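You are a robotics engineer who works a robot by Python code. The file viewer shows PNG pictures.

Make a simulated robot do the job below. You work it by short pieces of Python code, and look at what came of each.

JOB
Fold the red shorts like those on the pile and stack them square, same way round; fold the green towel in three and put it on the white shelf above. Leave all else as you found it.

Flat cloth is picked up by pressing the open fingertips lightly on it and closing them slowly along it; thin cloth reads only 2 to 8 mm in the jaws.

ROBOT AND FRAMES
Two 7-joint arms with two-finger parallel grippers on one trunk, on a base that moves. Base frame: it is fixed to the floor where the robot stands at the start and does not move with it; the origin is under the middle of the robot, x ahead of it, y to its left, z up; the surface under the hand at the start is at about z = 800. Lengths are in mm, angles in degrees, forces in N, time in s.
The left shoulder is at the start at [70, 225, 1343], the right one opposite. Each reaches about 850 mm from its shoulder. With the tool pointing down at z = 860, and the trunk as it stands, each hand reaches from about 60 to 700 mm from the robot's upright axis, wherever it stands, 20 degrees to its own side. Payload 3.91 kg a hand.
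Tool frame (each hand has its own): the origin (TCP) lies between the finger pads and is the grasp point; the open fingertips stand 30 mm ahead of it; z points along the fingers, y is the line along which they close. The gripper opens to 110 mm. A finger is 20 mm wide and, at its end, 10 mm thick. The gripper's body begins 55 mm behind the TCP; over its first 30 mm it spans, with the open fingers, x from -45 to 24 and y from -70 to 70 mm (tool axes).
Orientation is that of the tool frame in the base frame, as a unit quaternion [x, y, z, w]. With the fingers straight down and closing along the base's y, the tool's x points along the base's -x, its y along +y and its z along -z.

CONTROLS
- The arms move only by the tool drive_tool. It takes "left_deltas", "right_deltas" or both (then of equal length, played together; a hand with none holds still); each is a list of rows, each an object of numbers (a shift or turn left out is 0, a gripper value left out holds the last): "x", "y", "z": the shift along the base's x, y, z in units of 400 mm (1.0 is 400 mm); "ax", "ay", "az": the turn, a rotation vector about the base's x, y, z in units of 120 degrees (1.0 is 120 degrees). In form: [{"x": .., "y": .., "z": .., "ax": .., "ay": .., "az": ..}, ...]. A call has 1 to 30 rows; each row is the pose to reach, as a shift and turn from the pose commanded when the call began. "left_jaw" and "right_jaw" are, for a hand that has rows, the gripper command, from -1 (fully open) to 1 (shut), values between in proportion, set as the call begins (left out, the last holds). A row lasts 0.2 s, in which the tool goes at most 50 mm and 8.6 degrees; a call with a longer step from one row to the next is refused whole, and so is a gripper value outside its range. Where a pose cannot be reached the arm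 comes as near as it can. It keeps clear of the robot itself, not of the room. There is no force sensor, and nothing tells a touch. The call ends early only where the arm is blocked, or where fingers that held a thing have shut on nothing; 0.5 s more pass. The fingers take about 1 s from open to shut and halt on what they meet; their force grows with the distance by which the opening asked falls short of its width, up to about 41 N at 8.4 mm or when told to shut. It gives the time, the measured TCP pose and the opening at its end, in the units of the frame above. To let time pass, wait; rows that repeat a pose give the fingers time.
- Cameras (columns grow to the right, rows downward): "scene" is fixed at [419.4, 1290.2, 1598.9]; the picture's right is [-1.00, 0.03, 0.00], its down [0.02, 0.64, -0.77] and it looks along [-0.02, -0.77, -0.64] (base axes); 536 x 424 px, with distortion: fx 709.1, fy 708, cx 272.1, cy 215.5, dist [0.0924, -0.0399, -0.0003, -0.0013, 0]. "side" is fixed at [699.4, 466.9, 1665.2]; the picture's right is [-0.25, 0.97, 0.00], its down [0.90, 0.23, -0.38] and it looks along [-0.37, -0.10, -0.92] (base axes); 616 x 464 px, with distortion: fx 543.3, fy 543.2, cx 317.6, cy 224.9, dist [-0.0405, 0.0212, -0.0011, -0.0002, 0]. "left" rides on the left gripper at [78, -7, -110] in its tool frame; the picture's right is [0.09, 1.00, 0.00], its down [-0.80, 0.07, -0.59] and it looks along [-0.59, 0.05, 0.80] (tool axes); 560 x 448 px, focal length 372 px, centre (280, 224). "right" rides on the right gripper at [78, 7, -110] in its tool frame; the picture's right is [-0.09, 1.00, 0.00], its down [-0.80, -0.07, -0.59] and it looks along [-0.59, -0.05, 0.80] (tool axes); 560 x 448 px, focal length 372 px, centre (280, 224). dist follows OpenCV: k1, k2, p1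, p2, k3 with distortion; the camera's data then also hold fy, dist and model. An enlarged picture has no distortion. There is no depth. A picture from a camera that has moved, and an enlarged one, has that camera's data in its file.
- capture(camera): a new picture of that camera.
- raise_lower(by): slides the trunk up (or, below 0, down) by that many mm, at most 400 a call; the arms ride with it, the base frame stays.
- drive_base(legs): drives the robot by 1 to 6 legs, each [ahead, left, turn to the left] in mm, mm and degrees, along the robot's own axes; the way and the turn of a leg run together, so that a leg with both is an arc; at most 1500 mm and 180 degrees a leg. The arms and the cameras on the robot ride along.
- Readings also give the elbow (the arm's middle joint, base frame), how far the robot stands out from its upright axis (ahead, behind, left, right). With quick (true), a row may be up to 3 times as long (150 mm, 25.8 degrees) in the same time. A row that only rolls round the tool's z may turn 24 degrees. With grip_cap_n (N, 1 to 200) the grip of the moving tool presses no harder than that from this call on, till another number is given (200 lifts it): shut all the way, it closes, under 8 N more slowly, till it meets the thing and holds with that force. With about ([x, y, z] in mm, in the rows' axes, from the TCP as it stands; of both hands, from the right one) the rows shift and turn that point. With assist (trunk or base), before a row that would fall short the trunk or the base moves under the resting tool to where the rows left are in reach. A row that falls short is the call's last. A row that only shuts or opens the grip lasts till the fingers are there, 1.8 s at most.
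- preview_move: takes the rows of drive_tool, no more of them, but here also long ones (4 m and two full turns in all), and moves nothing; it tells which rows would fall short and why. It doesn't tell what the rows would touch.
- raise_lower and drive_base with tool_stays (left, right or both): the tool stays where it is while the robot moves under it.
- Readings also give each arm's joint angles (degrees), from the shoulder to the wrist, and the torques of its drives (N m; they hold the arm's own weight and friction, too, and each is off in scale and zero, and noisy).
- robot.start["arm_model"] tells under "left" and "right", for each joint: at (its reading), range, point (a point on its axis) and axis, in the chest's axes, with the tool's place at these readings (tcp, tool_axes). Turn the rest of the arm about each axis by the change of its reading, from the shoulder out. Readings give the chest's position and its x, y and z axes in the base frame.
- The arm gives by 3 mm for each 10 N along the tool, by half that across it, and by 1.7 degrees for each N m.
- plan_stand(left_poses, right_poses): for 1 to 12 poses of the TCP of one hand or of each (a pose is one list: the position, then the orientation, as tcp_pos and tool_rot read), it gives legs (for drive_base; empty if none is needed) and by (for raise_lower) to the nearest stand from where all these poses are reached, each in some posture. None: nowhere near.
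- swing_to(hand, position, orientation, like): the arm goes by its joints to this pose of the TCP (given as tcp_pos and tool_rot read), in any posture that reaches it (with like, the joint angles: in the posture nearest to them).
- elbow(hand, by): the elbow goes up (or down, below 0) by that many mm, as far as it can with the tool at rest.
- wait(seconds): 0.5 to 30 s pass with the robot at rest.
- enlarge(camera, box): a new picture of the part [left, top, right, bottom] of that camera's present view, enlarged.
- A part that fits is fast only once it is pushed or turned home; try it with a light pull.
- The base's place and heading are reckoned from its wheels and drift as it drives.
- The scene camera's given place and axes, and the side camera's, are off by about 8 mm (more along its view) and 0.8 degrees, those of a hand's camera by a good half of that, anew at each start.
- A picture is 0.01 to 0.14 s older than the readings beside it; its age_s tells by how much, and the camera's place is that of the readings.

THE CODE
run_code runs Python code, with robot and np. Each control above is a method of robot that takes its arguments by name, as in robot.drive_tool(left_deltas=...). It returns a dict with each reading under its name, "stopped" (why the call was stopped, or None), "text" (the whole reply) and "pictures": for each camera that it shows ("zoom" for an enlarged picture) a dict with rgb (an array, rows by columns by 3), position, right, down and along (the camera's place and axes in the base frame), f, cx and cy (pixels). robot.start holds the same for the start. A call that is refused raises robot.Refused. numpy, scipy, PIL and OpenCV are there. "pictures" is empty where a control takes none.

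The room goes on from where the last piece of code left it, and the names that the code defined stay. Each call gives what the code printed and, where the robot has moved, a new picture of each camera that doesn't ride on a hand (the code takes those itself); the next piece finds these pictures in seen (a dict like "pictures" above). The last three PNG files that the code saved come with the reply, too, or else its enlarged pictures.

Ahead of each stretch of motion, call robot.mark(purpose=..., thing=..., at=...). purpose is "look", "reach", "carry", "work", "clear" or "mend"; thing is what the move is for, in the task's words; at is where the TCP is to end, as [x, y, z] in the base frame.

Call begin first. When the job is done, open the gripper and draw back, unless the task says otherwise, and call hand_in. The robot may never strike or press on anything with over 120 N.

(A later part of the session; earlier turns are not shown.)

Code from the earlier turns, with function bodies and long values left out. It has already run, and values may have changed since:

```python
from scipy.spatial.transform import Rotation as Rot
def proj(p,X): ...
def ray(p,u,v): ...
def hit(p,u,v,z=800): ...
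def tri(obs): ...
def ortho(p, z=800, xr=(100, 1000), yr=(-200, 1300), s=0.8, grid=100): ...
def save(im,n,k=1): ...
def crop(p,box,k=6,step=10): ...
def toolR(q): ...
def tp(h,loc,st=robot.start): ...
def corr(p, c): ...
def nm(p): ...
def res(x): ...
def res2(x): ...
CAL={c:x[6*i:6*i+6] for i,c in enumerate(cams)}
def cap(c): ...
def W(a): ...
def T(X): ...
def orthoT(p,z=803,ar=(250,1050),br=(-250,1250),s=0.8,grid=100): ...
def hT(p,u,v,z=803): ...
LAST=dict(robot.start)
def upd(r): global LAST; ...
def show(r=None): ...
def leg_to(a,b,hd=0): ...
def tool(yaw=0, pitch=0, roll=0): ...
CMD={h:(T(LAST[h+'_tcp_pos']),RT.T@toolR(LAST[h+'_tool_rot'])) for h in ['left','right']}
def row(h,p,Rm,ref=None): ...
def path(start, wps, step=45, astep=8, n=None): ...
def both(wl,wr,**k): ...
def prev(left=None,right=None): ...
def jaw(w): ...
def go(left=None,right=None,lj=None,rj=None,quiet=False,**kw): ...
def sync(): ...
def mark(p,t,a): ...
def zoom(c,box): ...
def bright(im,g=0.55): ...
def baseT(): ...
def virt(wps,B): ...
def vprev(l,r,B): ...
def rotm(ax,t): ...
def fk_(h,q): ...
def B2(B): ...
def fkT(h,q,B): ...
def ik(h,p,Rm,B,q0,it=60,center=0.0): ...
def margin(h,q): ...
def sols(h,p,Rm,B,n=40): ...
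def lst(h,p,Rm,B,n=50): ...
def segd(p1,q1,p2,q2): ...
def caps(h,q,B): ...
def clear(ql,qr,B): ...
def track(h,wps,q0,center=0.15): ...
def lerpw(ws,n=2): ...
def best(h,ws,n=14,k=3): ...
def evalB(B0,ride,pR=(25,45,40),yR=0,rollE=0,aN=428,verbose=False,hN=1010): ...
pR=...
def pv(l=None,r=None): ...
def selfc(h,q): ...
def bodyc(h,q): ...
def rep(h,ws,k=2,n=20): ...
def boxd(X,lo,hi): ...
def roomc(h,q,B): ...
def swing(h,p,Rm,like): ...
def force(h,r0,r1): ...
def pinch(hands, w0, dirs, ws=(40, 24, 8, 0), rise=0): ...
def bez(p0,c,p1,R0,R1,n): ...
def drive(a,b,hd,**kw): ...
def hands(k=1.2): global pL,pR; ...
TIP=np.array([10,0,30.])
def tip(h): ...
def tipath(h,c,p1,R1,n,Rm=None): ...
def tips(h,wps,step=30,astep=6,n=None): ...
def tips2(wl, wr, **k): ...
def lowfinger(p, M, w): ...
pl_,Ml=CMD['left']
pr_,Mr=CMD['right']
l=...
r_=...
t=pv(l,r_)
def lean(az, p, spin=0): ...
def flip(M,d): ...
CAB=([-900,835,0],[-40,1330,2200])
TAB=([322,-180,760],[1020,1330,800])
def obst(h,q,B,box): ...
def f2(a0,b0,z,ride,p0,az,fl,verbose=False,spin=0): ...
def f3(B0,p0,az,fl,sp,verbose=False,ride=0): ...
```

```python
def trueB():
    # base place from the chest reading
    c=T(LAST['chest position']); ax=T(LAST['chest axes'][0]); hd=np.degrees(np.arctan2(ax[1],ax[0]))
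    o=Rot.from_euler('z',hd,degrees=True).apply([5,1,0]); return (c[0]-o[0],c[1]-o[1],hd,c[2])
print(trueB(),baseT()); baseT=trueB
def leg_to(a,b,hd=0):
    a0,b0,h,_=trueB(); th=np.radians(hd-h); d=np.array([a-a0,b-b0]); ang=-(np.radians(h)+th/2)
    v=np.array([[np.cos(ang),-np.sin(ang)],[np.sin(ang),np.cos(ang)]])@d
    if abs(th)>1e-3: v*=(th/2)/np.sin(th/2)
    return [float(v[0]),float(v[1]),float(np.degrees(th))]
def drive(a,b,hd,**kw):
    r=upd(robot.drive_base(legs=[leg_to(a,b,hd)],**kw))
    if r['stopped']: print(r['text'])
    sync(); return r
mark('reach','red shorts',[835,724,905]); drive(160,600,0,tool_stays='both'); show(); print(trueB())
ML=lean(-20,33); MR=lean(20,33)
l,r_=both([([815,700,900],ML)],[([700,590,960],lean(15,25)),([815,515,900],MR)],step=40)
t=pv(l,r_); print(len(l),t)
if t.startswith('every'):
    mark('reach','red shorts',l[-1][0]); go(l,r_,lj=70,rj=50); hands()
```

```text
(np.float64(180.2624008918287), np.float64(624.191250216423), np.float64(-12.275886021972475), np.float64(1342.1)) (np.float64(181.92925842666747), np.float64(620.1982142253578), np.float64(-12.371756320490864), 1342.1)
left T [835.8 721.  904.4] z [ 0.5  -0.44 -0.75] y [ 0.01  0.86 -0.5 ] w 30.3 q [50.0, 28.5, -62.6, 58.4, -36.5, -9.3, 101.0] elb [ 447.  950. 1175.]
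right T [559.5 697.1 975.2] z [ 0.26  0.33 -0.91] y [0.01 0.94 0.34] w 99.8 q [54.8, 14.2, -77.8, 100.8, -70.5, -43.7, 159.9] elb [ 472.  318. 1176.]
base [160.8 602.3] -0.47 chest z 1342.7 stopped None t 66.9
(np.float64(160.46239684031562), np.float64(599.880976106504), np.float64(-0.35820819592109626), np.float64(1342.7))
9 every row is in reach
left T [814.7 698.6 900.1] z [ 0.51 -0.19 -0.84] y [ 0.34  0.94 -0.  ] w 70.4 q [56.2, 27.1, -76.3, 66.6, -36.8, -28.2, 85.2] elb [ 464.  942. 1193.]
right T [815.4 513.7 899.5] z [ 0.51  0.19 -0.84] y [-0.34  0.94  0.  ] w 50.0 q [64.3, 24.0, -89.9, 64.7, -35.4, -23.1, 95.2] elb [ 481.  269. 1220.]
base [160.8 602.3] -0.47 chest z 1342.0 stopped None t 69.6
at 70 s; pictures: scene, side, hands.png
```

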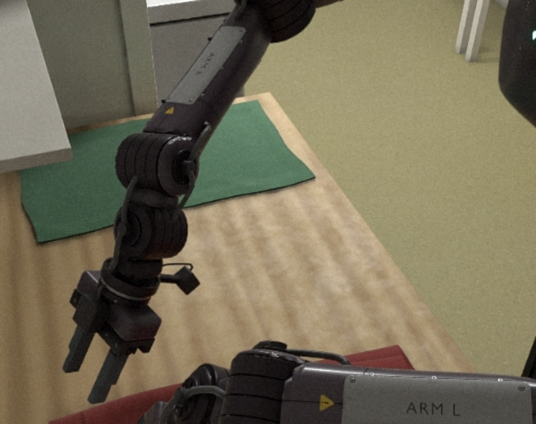

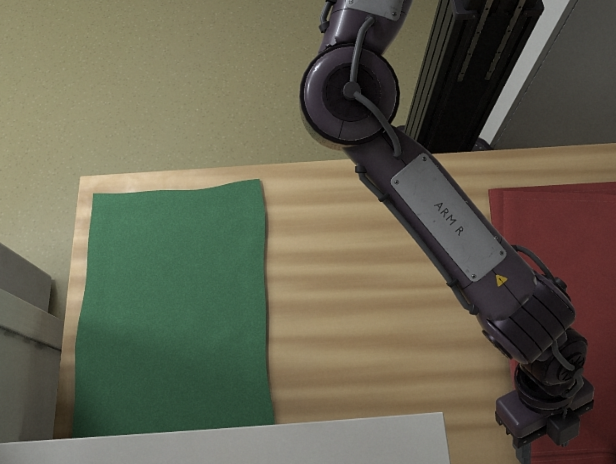

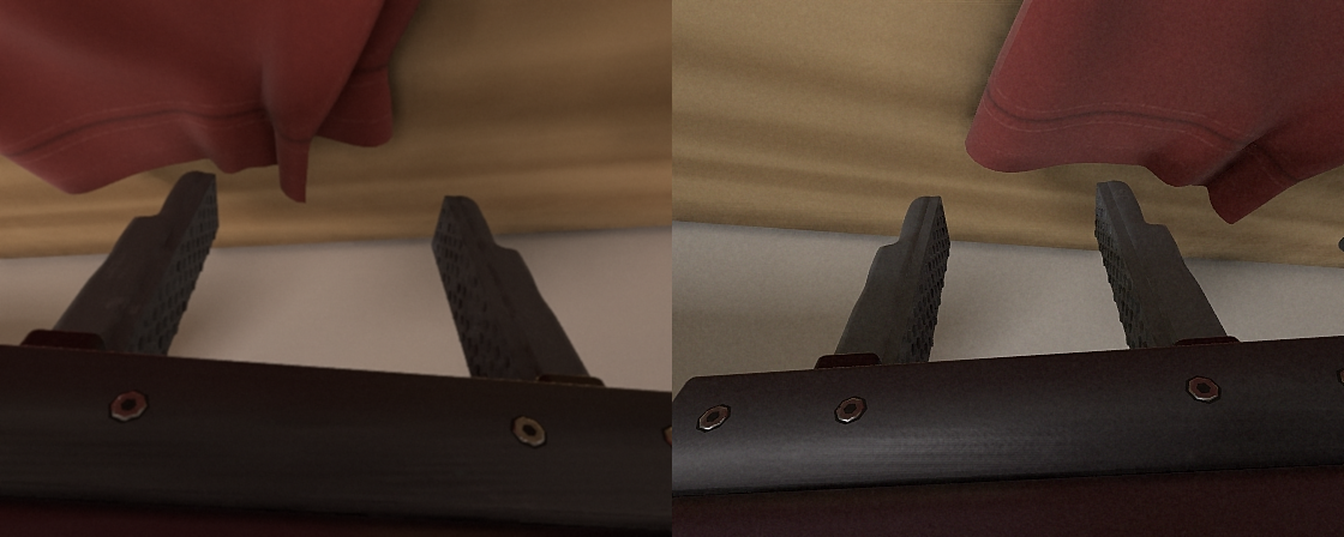

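```python
zl=corr(zoom('left',(0,0,350,200)),CAL['left']); zr=corr(zoom('right',(220,0,560,200)),CAL['right'])
save(bright(zl['rgb'],0.6),'a',1.8); save(bright(zr['rgb'],0.6),'b',1.8)
for n,o in [('top corner',[(pL,305/1.2,203/1.2),(pR,556/1.2,224/1.2)]),('bump',[(pL,228/1.2,173/1.2),(pR,503/1.2,187/1.2)]),('seam curl',[(pL,290/1.2,141/1.2),(pR,585/1.2,143/1.2)])]:
    X,e=tri(o); print(n,T(X).round(1),e)
for z in (803,810,817): print(z,'low corner',hT(pL,390/1.2,140/1.2,z),hT(pL,388/1.2,68/1.2,z),'spine',hT(pR,(966-672)/1.2,145/1.2,z),hT(pR,(985-672)/1.2,92/1.2,z),hT(pR,(1024-672)/1.2,0,z))
```

```text
top corner [886.5 662.1 838. ] [[-0.1, -0.6], [-0.1, 0.5]]
bump [877.  623.7 823.4] [[0.0, 0.4], [0.1, -0.4]]
seam curl [858.6 660.9 813. ] [[-3.1, -15.3], [-3.2, 13.0]]
803 low corner [893.1 701.7 803. ] [846.9 708.2 803. ] spine [891.7 513.7 803. ] [853.  514.7 803. ] [807.2 517.9 803. ]
810 low corner [883.8 703.3 810. ] [840.  709.5 810. ] spine [882.3 511.8 810. ] [845.6 512.8 810. ] [802.  515.8 810. ]
817 low corner [874.5 704.8 817. ] [833.  710.7 817. ] spine [873.  509.9 817. ] [838.1 510.8 817. ] [796.9 513.7 817. ]
at 70 s; pictures: a.png, b.png
```

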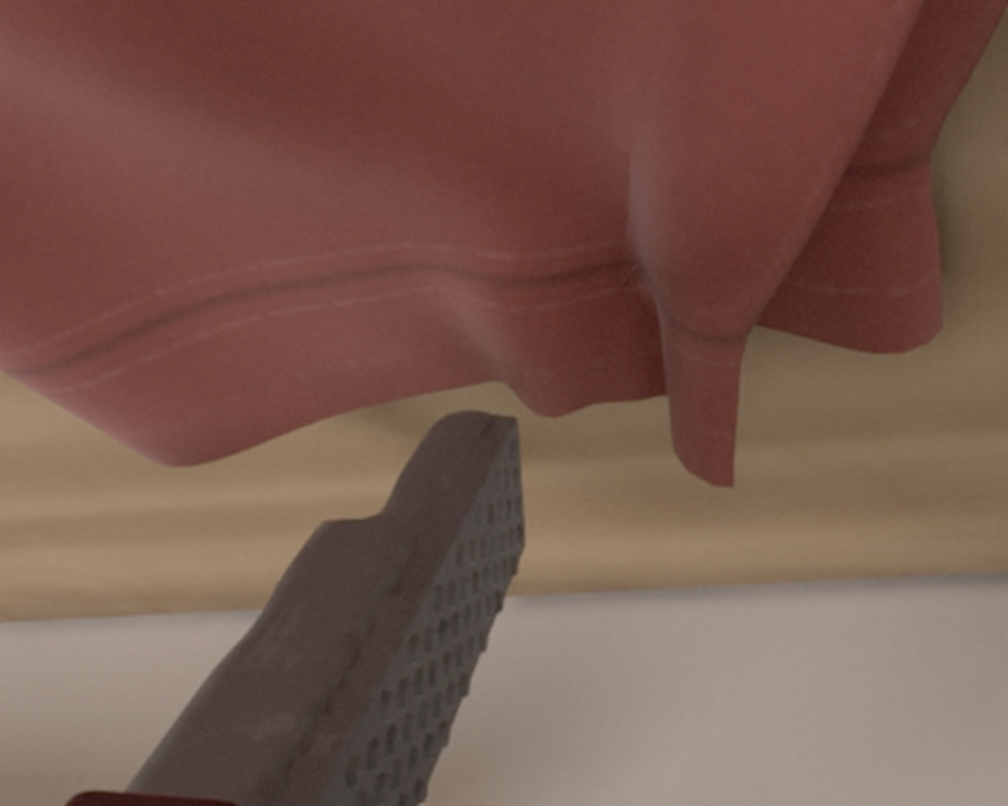

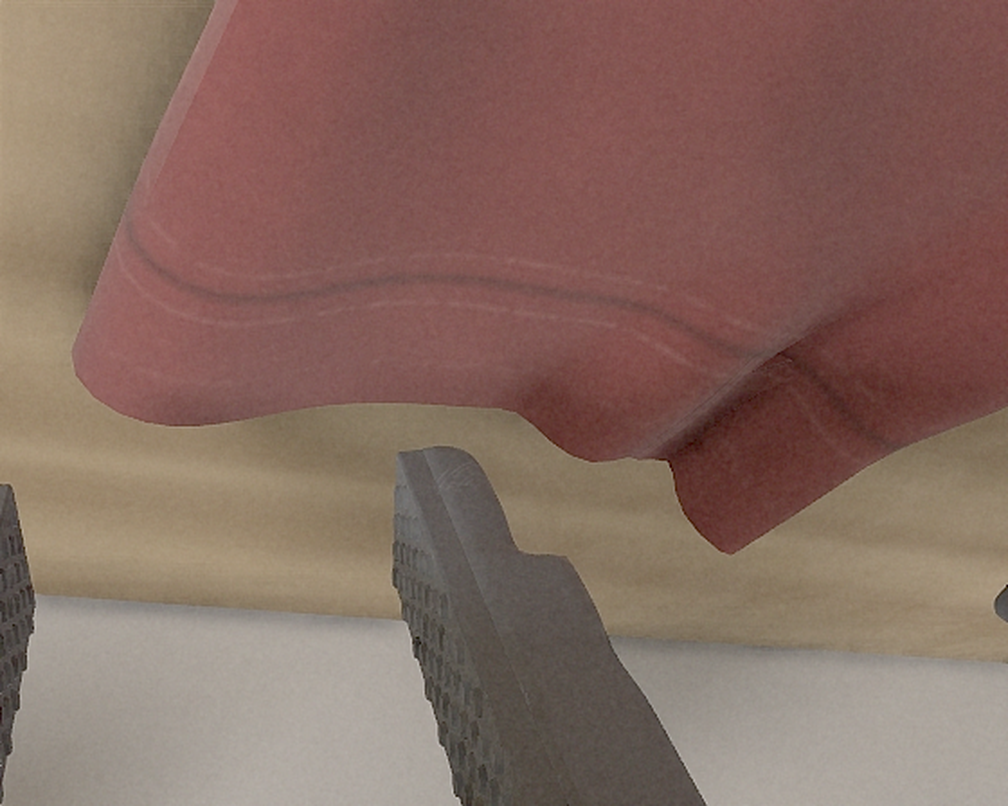

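```python
def rollx(M,d): return Rot.from_euler('x',d,degrees=True).as_matrix()@M
ML=rollx(lean(-18,33),-3); MR=rollx(lean(12,33),3)
tl=np.array([856,677,802.]); tr=np.array([856,532,802.])
l,r_=tips2([(tl+[-6,0,45],ML),(tl+[0,0,10],ML),(tl,ML)],[(tr+[-6,0,45],MR),(tr+[0,0,10],MR),(tr,MR)],step=14)
def fold2(h,s,M,t0,bb):
    ws=[]
    for t,k in [([t0[0],bb,803],0),([730,bb,928],.22),([603,bb,1052],.45),([470,bb,925],.78),([362,bb,830],1)]:
        Mk=Rot.from_euler('z',s*22*k,degrees=True).as_matrix()@flip(M,57*k); ws.append((np.array(t,float),Mk))
    return ws
FL=fold2('left',-1,ML,tl,677); FR=fold2('right',1,MR,tr,532)
f=lambda w:[(p-M@TIP,M) for p,M in w]
t=pv(l,r_); print(len(l),t); print(pv(l+f(FL),r_+f(FR)))
if t.startswith('every'):
    r0=LAST; mark('reach','red shorts',l[-1][0]); r1=go(l,r_,lj=74,rj=50); print(CMD['left'][0],CMD['right'][0])
    for h in ('left','right'): print(force(h,r0,r1))
    hands()
```

```text
7 every row is in reach
every row is in reach
left T [848.4 678.9 834.2] z [ 0.52 -0.22 -0.83] y [ 0.31  0.95 -0.05] w 74.3 q [54.5, 11.5, -77.0, 37.9, -27.7, -16.6, 77.0] elb [ 476.  863. 1173.]
right T [849.1 528.4 834. ] z [ 0.54  0.16 -0.83] y [-0.21  0.98  0.05] w 50.0 q [58.5, 7.9, -88.6, 35.9, -26.6, -16.4, 92.2] elb [ 484.  352. 1186.]
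base [160.8 602.3] -0.47 chest z 1342.2 stopped None t 71.5
[848.43675599 681.05589993 832.4359494 ] [848.22131508 528.74703459 832.47802941]
(array([ 3.5, -1.4, -6.3]), array([-0.85, -0.67, -3.55, -1.19, -0.58,  0.06, -0.13]))
(array([  6.1,   3.2, -11.2]), array([-2.79, -1.59, -4.06, -0.84, -0.65,  0.28, -0.16]))
at 71 s; pictures: scene, side, hands.png
```

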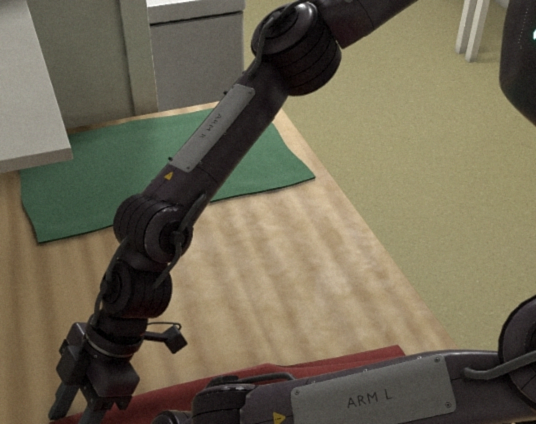

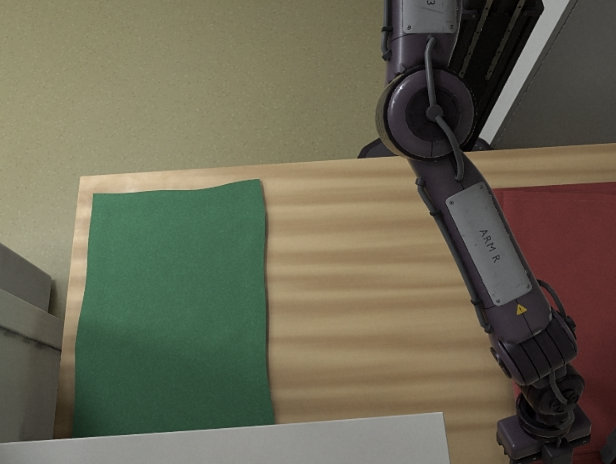

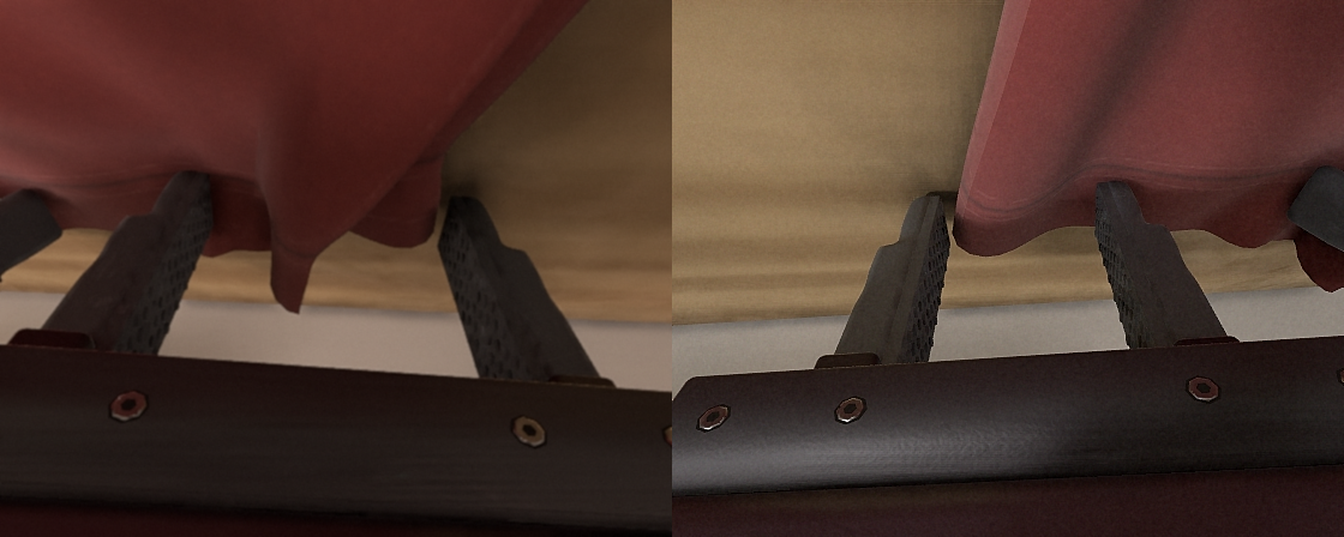

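```python
FL=fold2('left',-1,ML,tl,666); FR=fold2('right',1,MR,tr,543)
t=pv(f(FL),f(FR)); print(t)
sh=11 if t.startswith('every') else 3
p0={h:CMD[h][0].copy() for h in CMD}; mark('reach','red shorts',p0['left']+[0,-sh,0])
for k,(wl_,wr_) in zip((0.33,0.66,1),((52,36),(30,22),(0,0))):
    go([(p0['left']+[0,-sh*kk,0.5*kk],ML) for kk in (k-0.16,k)],[(p0['right']+[0,sh*kk,0.5*kk],MR) for kk in (k-0.16,k)],lj=wl_,rj=wr_,quiet=True)
    print(LAST['left_grip_width'],LAST['right_grip_width'])
show(); hands()
```

```text
every row is in reach
!! left err [-0.7 -4.1  1.8]
51.9 35.5
!! left err [-0.7 -4.6  2.3]
30.4 22.3
!! left err [-0.5 -5.4  2.9]
7.7 8.0
left T [847.9 664.6 835.8] z [ 0.52 -0.22 -0.82] y [ 0.31  0.95 -0.06] w 7.7 q [55.3, 9.7, -79.0, 36.7, -27.4, -15.9, 78.9] elb [ 479.  853. 1176.]
right T [848.8 541.7 834.7] z [ 0.53  0.17 -0.83] y [-0.22  0.97  0.06] w 8.0 q [58.5, 5.5, -88.2, 33.4, -26.8, -16.0, 91.8] elb [ 485.  364. 1186.]
base [160.8 602.3] -0.47 chest z 1342.5 stopped None t 75.8
at 76 s; pictures: scene, side, hands.png
```

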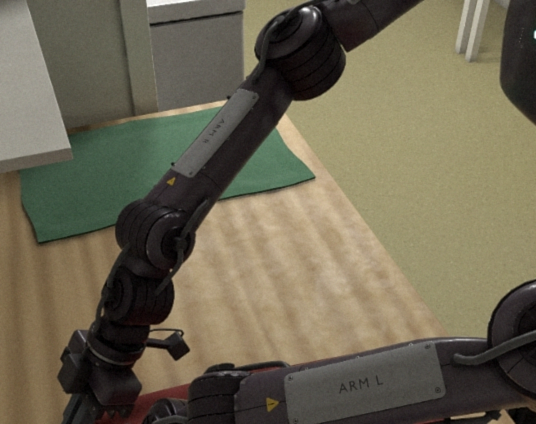

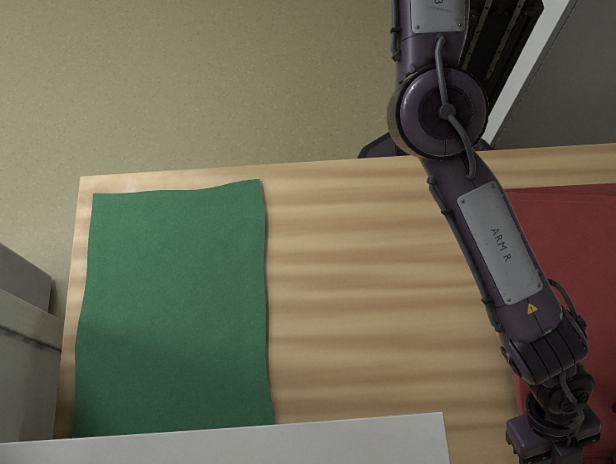

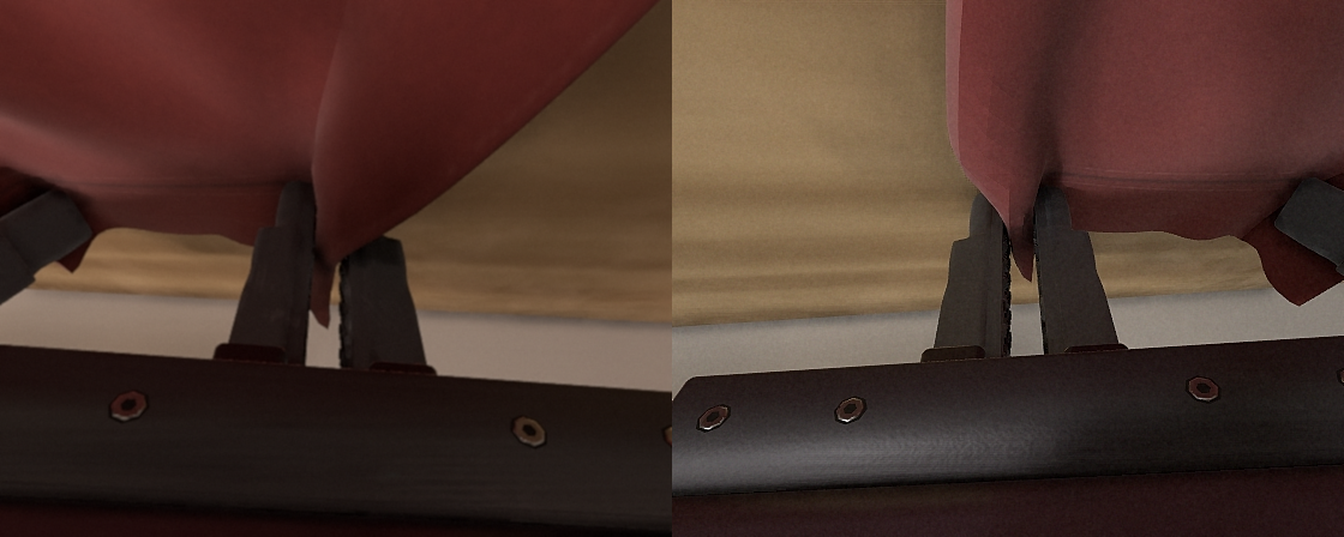

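```python
FL=fold2('left',-1,ML,tl,661); FR=fold2('right',1,MR,tr,542)
l,r_=tips2([([846,661,822],flip(ML,1)),FL[1],FL[2]],[([846,542,822],flip(MR,1)),FR[1],FR[2]],step=28)
t=pv(l,r_); print(len(l),t)
if t.startswith('every'):
    mark('work','red shorts',l[-1][0]); go(l,r_); hands()
```

```text
14 every row is in reach
left T [ 583.1  666.7 1077.3] z [ 0.78 -0.35 -0.52] y [0.46 0.88 0.09] w 7.5 q [50.8, 61.3, -95.1, 138.4, 18.1, -55.5, 54.6] elb [ 357. 1078. 1240.]
right T [ 582.7  535.7 1076.8] z [ 0.79  0.31 -0.52] y [-0.38  0.92 -0.04] w 8.0 q [71.4, 55.2, -116.2, 137.6, 24.1, -61.5, 66.3] elb [ 400.  137. 1275.]
base [160.8 602.3] -0.47 chest z 1342.9 stopped None t 79.0
at 80 s; pictures: scene, side, hands.png
```

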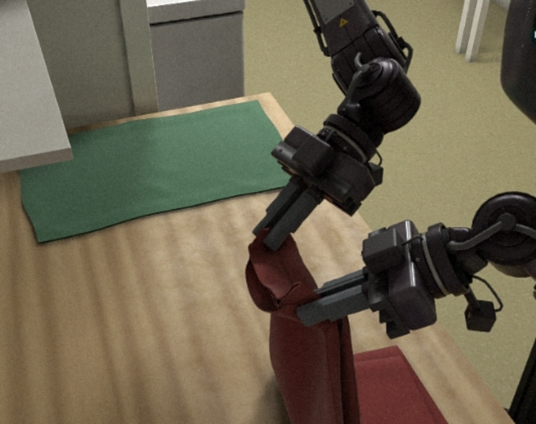

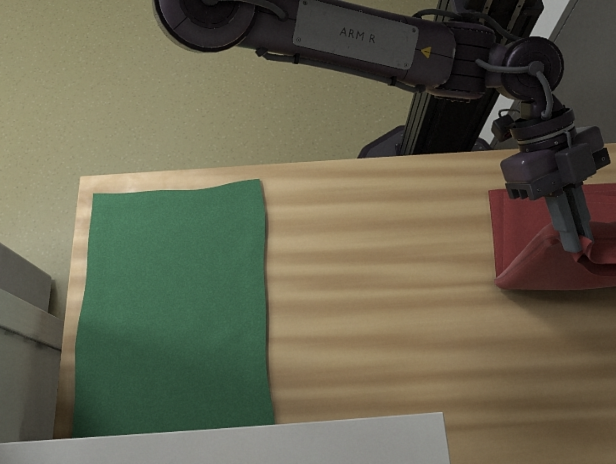

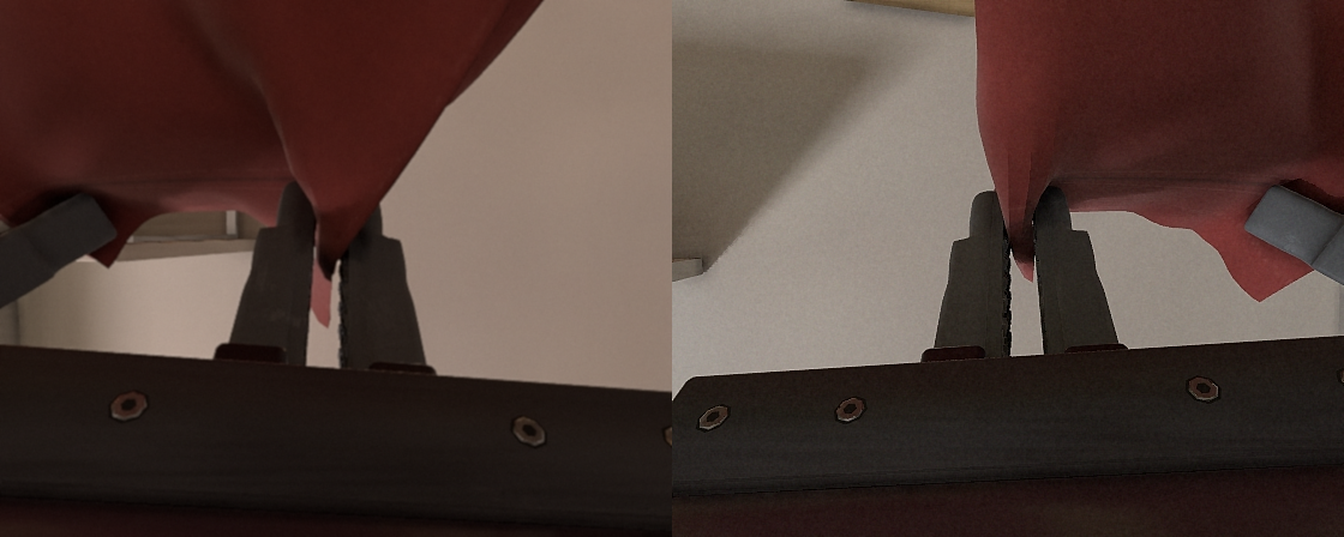

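```python
zs=corr(zoom('scene',(200,210,440,424)),CAL['scene']); zd=corr(zoom('side',(456,170,616,320)),CAL['side'])
save(bright(zs['rgb'],0.6),'a',1.7); save(bright(zd['rgb'],0.7),'b',1.5)
Dn=cap('side'); print([hT(Dn,u,v,z) for u,v in [(497,286),(540,290),(610,290)] for z in (825,)],hT(Dn,489,190,804),hT(Dn,503,190,808))
```

```text
[array([585.5, 522.6, 825. ]), array([597.3, 590.8, 825. ]), array([606. , 704.8, 825. ])] [404.9 550.8 804. ] [408.6 574.1 808. ]
at 80 s; pictures: a.png, b.png
```

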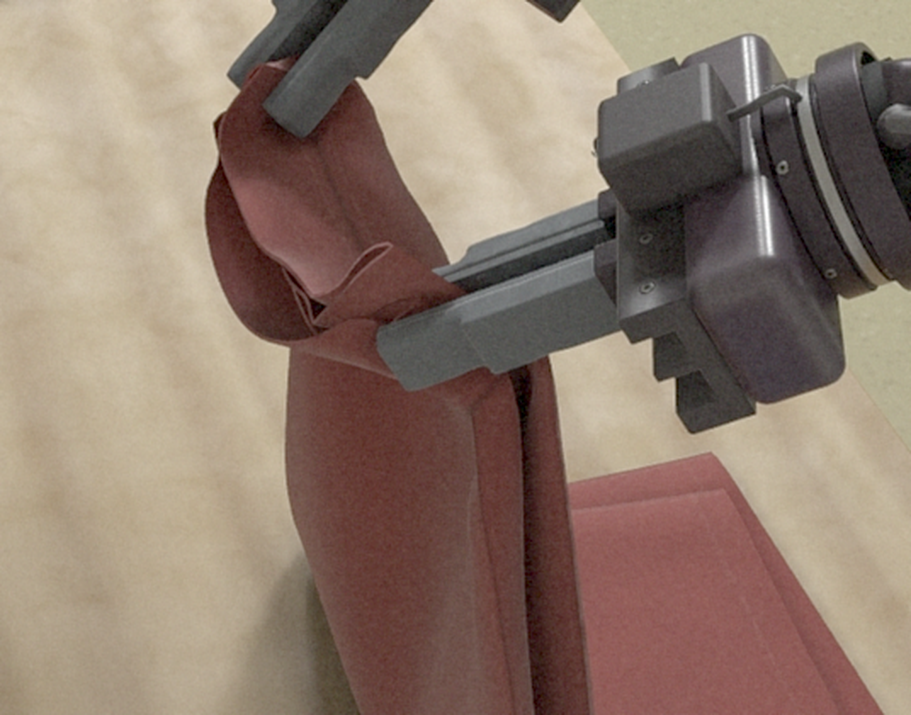

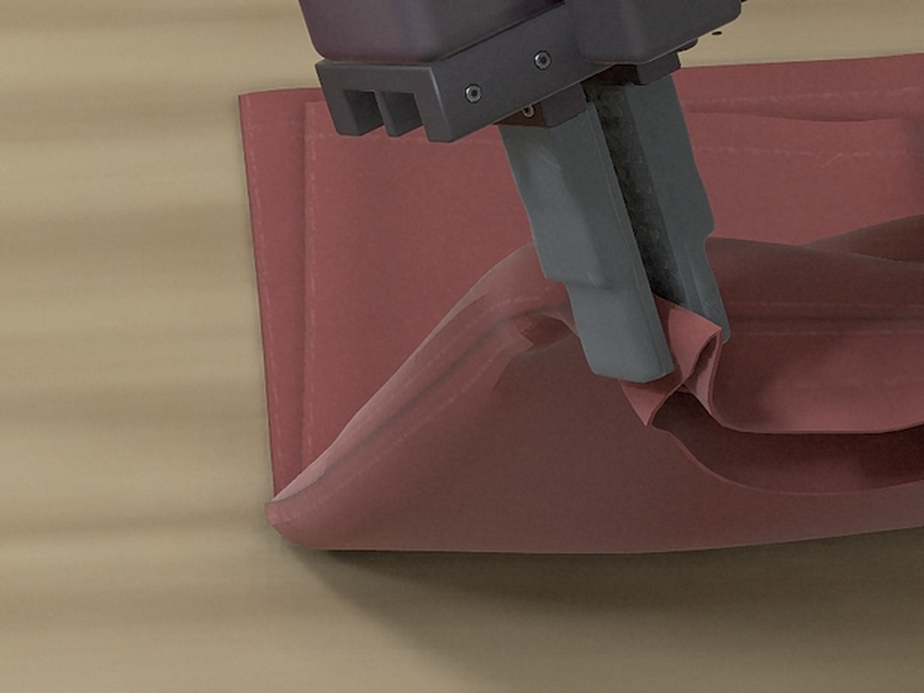

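```python
def f2w(s,M,t,k,sp=22): return (np.array(t,float),Rot.from_euler('z',s*sp*min(k,1),degrees=True).as_matrix()@flip(M,57*k))
l,r_=tips2([f2w(-1,ML,[500,661,940],.78),f2w(-1,ML,[440,661,872],1.05)],[f2w(1,MR,[500,542,940],.78),f2w(1,MR,[440,542,872],1.05)],step=25,astep=5)
t=pv(l,r_); print(len(l),t)
if t.startswith('every'):
    mark('work','red shorts',l[-1][0]); go(l,r_); hands()
    zd=corr(zoom('side',(456,150,616,320)),CAL['side']); save(bright(orthoT(zd,z=822,ar=(300,680),br=(480,850),s=2,grid=50),0.7),'a')
    print(obst('left',np.array(LAST['left_joint angles']),trueB(),CAB))
```

```text
11 every row is in reach
!! left err [10.8 -2.8 17.6]
!! right err [12.   1.  18.9]
STOPPED clock: 82.8
left_tcp_pos: [186.5, 773.7, 898.3]
left_tool_rot: [0.178, 0.699, -0.007, 0.692]
left_grip_width: 7.5
left_joint angles: [6.9, 43.5, -105.6, 96.8, 73.1, 14.0, 19.9]
left_joint torques: [1.13, 4.76, 1.07, 6.08, 1.67, 0.56, -0.09]
left_elbow: [-84.0, 1045.0, 1112.0]
right_tcp_pos: [233.5, 636.9, 899.5]
right_tool_rot: [-0.345, 0.624, 0.242, 0.658]
right_grip_width: 7.8
right_joint angles: [10.4, 39.7, -111.6, 93.9, 80.1, 10.7, 26.6]
right_joint torques: [1.61, 3.63, 1.19, 5.27, 2.0, 0.51, 0.09]
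right_elbow: [187.0, 271.0, 1102.0]
left joints allow a turn about the tool's z of: [190.0, -160.0]
right joints allow a turn about the tool's z of: [150.0, -200.0]
trunk travel left (down, up): [-838.0, 102.0]
robot x, y, heading: [-40.5, 622.1, 18.2]
stands out: [300.0, 260.0, 490.0, 480.0]
chest position: [-38.7, 621.2, 1341.5]
chest axes: [[0.9492, 0.3145, -0.002], [-0.3145, 0.9492, -0.001], [0.0016, 0.0016, 1.0]]
stopped in row 11 (right hand): the arm was blocked; the commanded pose is now the measured one
left T [424.4 673.3 898.3] z [ 0.83 -0.55 -0.04] y [0.54 0.8  0.24] w 7.5 q [6.9, 43.5, -105.6, 96.8, 73.1, 14.0, 19.9] elb [ 255. 1017. 1112.]
right T [425.1 528.6 899.5] z [ 0.86  0.51 -0.02] y [-0.5   0.85 -0.15] w 7.8 q [10.4, 39.7, -111.6, 93.9, 80.1, 10.7, 26.6] elb [ 264.  197. 1102.]
base [160.8 602.3] -0.47 chest z 1341.5 stopped stopped in row 11 (right hand): the arm was blocked; the commanded pose is now the measured one t 82.8
190
at 83 s; pictures: scene, side, hands.png, a.png
```

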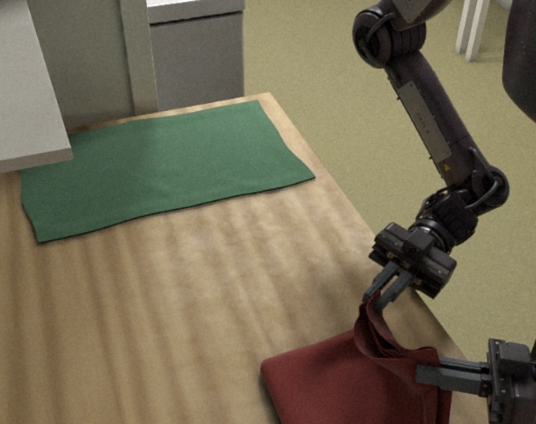

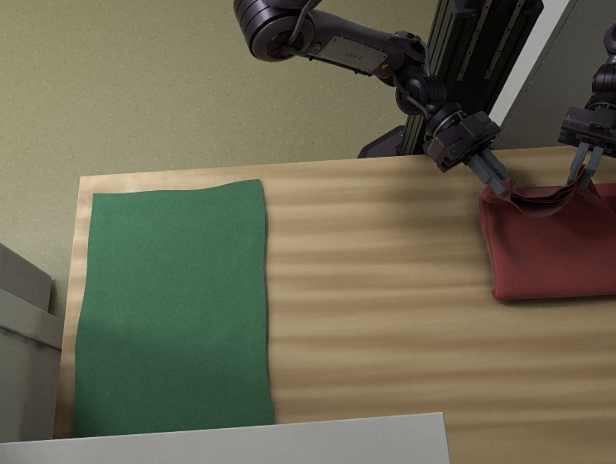

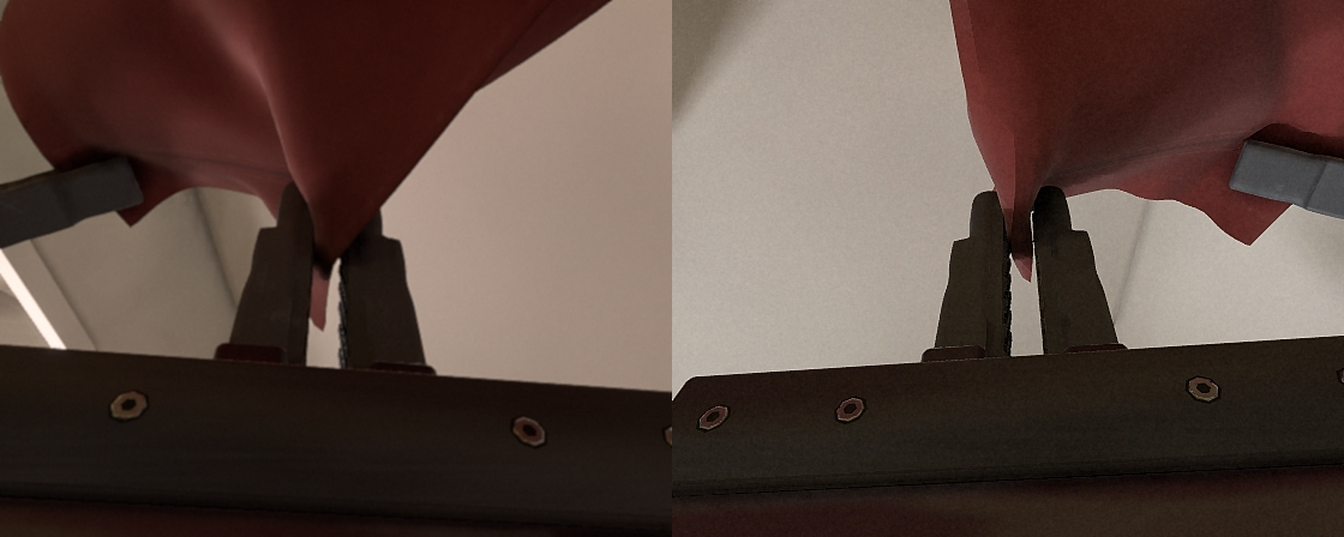

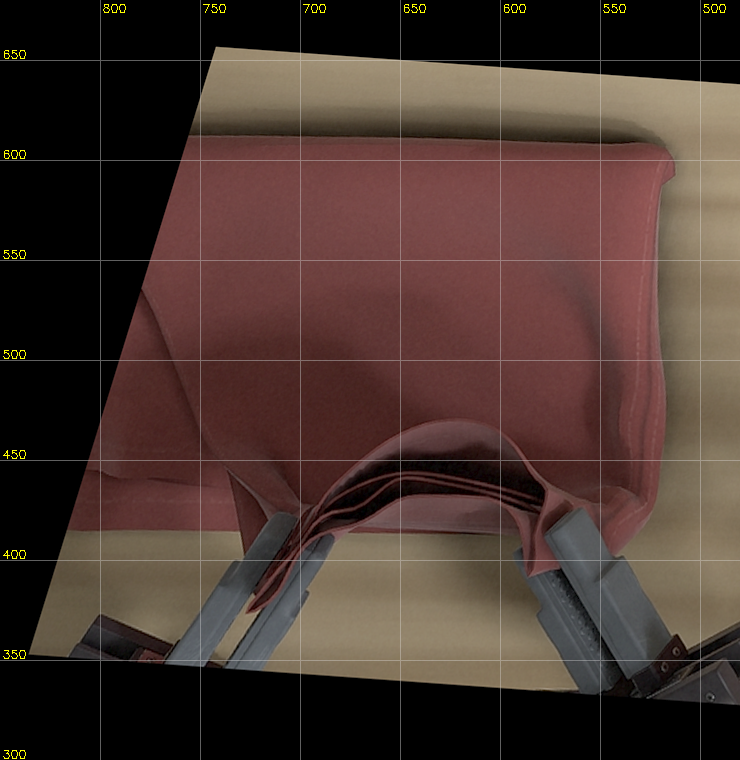

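```python
sync(); print(tip('left'),tip('right'))
def camc(h,p,M): 
    c=p+M@np.array([80,7 if h=='right' else -7,-112]); return round(boxd(c[None],*TAB)-25)
print([camc(h,*CMD[h]) for h in CMD])
Ml,Mr=CMD['left'][1],CMD['right'][1]
l,r_=tips2([([420,659,893],Ml),([392,661,882],Ml),([374,664,864],flip(Ml,3))],[([420,542,893],Mr),([392,540,882],Mr),([374,538,864],flip(Mr,3))],step=16)
print([camc('left',*w) for w in l],[camc('right',*w) for w in r_])
t=pv(l,r_); print(len(l),t)
if t.startswith('every'):
    mark('work','red shorts',l[-1][0]); go(l,r_)
    zd=corr(zoom('side',(456,150,616,320)),CAL['side']); save(bright(orthoT(zd,z=822,ar=(300,680),br=(480,850),s=2,grid=50),0.7),'a')
    print(obst('left',np.array(LAST['left_joint angles']),trueB(),CAB))
```

```text
[450.33917737 658.90840314 887.35097889] [451.59466419 542.43480889 889.11143241]
[-1, -4]
[2, 9, 14, 24, 28, 35] [-1, 9, 17, 28, 34, 41]
6 every row is in reach
!! left err [-1.4 -3.9  1.8]
left T [346.1 674.5 875.4] z [ 0.83 -0.55  0.02] y [0.53 0.81 0.25] w 7.5 q [-15.7, 38.5, -87.2, 86.9, 70.1, 33.6, 17.3] elb [ 167.  996. 1105.]
right T [344.8 526.2 875.4] z [0.86 0.51 0.04] y [-0.49  0.85 -0.17] w 8.2 q [-14.6, 35.8, -89.6, 84.2, 74.9, 32.3, 24.1] elb [ 162.  215. 1096.]
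base [160.8 602.3] -0.47 chest z 1342.6 stopped None t 84.6
115
at 85 s; pictures: scene, side, a.png
```

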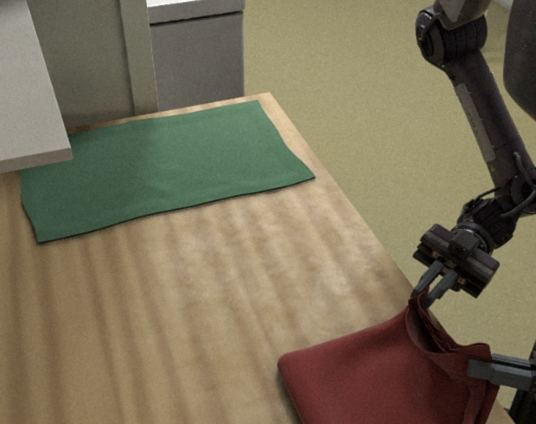

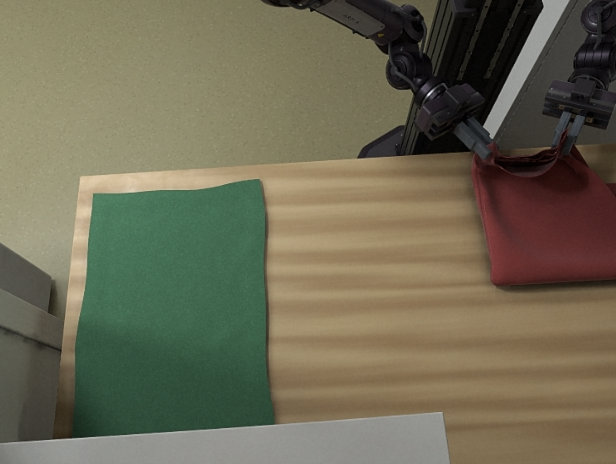

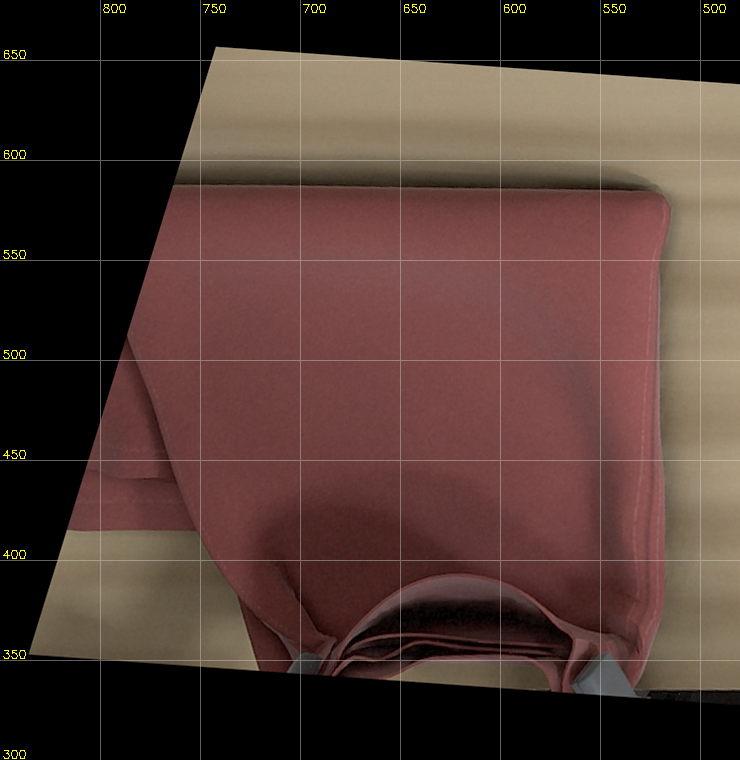

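```python
l,r_=tips2([f2w(-1,ML,[398,659,897],1.05),f2w(-1,ML,[480,659,975],.8),f2w(-1,ML,[580,659,1066],.47),f2w(-1,ML,[608,659,1050],.45)],[f2w(1,MR,[398,542,897],1.05),f2w(1,MR,[480,542,975],.8),f2w(1,MR,[580,542,1066],.47),f2w(1,MR,[608,542,1050],.45)],step=28,astep=6)
print(min(camc('left',*w) for w in l),min(camc('right',*w) for w in r_))
t=pv(l,r_); print(len(l),t)
if t.startswith('every'):
    mark('mend','red shorts',l[-1][0]); go(l,r_,quiet=True)
    Dn=cap('side'); oa=orthoT(Dn,z=822,ar=(300,680),br=(480,850),s=1.6,grid=50)
    l,r_=tips2([f2w(-1,ML,[503,659,942],.78),f2w(-1,ML,[462,659,905],.95)],[f2w(1,MR,[503,542,942],.78),f2w(1,MR,[462,542,905],.95)],step=22,astep=5)
    print([camc('left',*w) for w in l[-3:]],[camc('right',*w) for w in r_[-3:]])
    t=pv(l,r_); print(len(l),t)
    if t.startswith('every'):
        mark('work','red shorts',l[-1][0]); go(l,r_)
        zd=corr(zoom('side',(456,150,616,320)),CAL['side']); save(bright(np.hstack([oa,orthoT(zd,z=822,ar=(300,680),br=(480,850),s=1.6,grid=50)]),0.7),'a')
```

```text
16 21
14 right hand would fall short: row 11 (row 11: the arm would meet the robot's body; short by 19.0 mm and 3.0 degrees; another posture of the arm reaches the last pose; with assist the robot looks for a place from which the rows are in reach)
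at 85 s; pictures: scene, side
```

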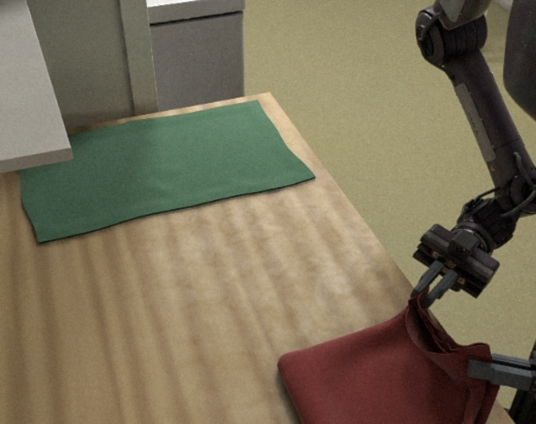

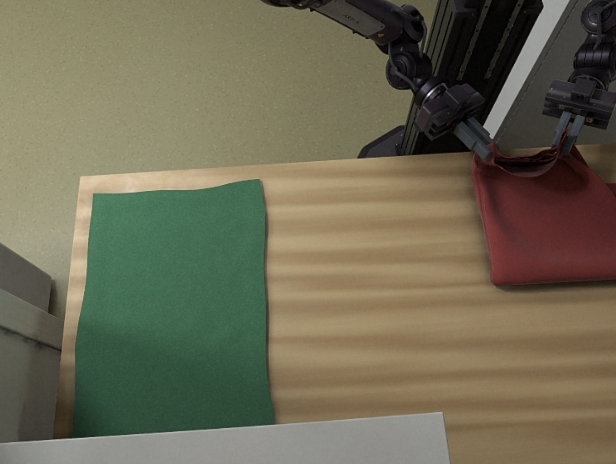

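```python
for mid,top,k1,k2 in [([495,970],[595,1058],.85,.55),([500,965],[600,1055],.9,.6),([500,965],[600,1055],.8,.45)]:
    l,r_=tips2([f2w(-1,ML,[400,659,897],1.05),f2w(-1,ML,[mid[0],659,mid[1]],k1),f2w(-1,ML,[top[0],659,top[1]],k2),f2w(-1,ML,[612,659,1050],k2-.03)],[f2w(1,MR,[400,542,897],1.05),f2w(1,MR,[mid[0],542,mid[1]],k1),f2w(1,MR,[top[0],542,top[1]],k2),f2w(1,MR,[612,542,1050],k2-.03)],step=28,astep=6)
    t=pv(l,r_); print(len(l),t,min(camc('left',*w) for w in l),min(camc('right',*w) for w in r_))
    if t.startswith('every'): break
if t.startswith('every'):
    mark('mend','red shorts',l[-1][0]); go(l,r_,quiet=True)
    Dn=cap('side'); oa=orthoT(Dn,z=822,ar=(300,680),br=(480,850),s=1.6,grid=50)
    l,r_=tips2([f2w(-1,ML,[503,659,942],.78),f2w(-1,ML,[462,659,905],.95)],[f2w(1,MR,[503,542,942],.78),f2w(1,MR,[462,542,905],.95)],step=22,astep=5)
    print([camc('left',*w) for w in l[-3:]],[camc('right',*w) for w in r_[-3:]])
    t=pv(l,r_); print(len(l),t)
    if t.startswith('every'):
        mark('work','red shorts',l[-1][0]); go(l,r_)
    zd=corr(zoom('side',(456,150,616,320)),CAL['side']); save(bright(np.hstack([oa,orthoT(zd,z=822,ar=(300,680),br=(480,850),s=1.6,grid=50)]),0.7),'a')
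```

```text
13 every row is in reach 14 19
[61, 40, 20] [59, 38, 18]
10 every row is in reach
left T [436.3 672.2 917.5] z [ 0.84 -0.55 -0.04] y [0.54 0.81 0.21] w 7.5 q [-5.7, 47.2, -86.1, 103.6, 59.4, 18.6, 14.6] elb [ 212. 1030. 1126.]
right T [435.3 528.1 918. ] z [ 0.87  0.5  -0.05] y [-0.5   0.86 -0.14] w 7.8 q [-7.3, 45.0, -85.1, 103.3, 60.9, 17.6, 17.6] elb [ 200.  176. 1119.]
base [160.8 602.3] -0.47 chest z 1343.0 stopped None t 90.9
at 91 s; pictures: scene, side, a.png
```

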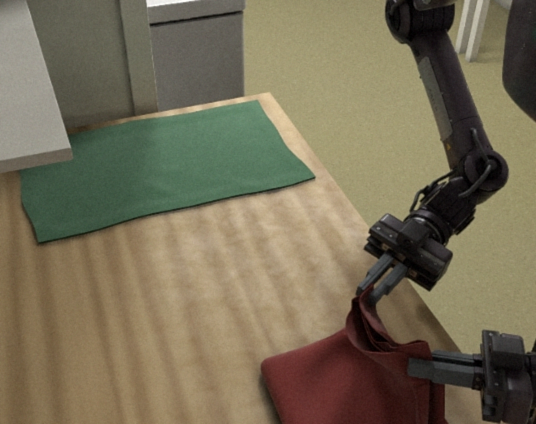

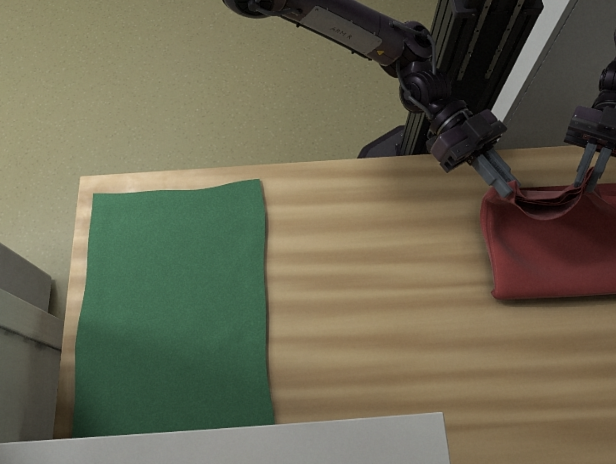

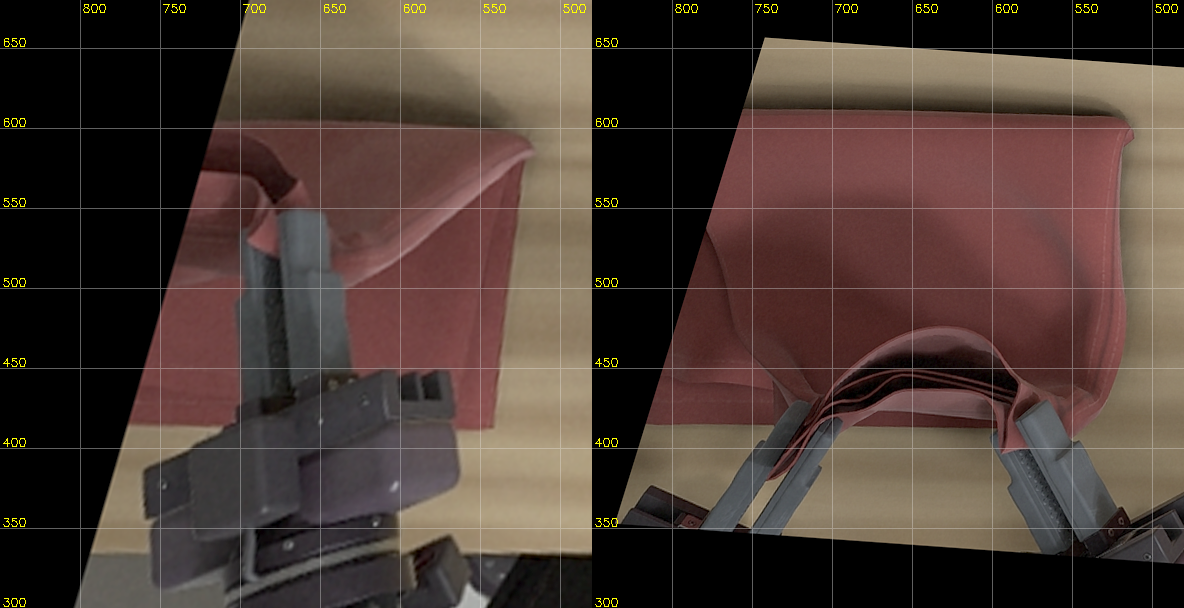

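```python
l,r_=tips2([f2w(-1,ML,[442,659,899],1.0),f2w(-1,ML,[425,659,893],1.05)],[f2w(1,MR,[442,542,899],1.0),f2w(1,MR,[425,542,893],1.05)],step=12,astep=5)
print([camc('left',*w) for w in l],[camc('right',*w) for w in r_],pv(l,r_))
mark('work','red shorts',l[-1][0]); go(l,r_,quiet=True)
Dn=cap('side'); oa=orthoT(Dn,z=822,ar=(280,680),br=(480,850),s=1.6,grid=50)
l,r_=tips2([f2w(-1,ML,[385,659,885],1.05),f2w(-1,ML,[345,668,875],1.0),f2w(-1,ML,[325,695,890],.9)],[f2w(1,MR,[385,542,885],1.05),f2w(1,MR,[345,533,875],1.0),f2w(1,MR,[325,506,890],.9)],step=14,astep=5)
l=[CMD['left']]+l; r_=[CMD['right']]+r_
t=pv(l,r_); print(min(camc('left',*w) for w in l),min(camc('right',*w) for w in r_),t)
if t.startswith('every'):
    mark('clear','red shorts',l[-1][0]); go(l,r_,lj=22,rj=22)
    print(obst('left',np.array(LAST['left_joint angles']),trueB(),CAB))
zd=corr(zoom('side',(456,140,616,320)),CAL['side']); save(bright(np.hstack([oa,orthoT(zd,z=822,ar=(280,680),br=(480,850),s=1.6,grid=50)]),0.7),'a')
```

```text
[13, 7, 0, -5] [11, 5, -1, -3] every row is in reach
-5 -3 every row is in reach
left T [300.9 708.8 903.4] z [ 0.84 -0.53 -0.09] y [0.54 0.82 0.2 ] w 22.4 q [-24.4, 48.2, -86.2, 99.4, 70.0, 31.8, 14.1] elb [ 145. 1035. 1146.]
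right T [298.4 492.4 903. ] z [ 0.87  0.48 -0.09] y [-0.48  0.86 -0.13] w 21.8 q [-27.7, 45.8, -82.7, 98.7, 70.0, 32.4, 17.4] elb [ 125.  174. 1144.]
base [160.8 602.3] -0.47 chest z 1342.4 stopped None t 96.3
68
at 96 s; pictures: scene, side, a.png
```

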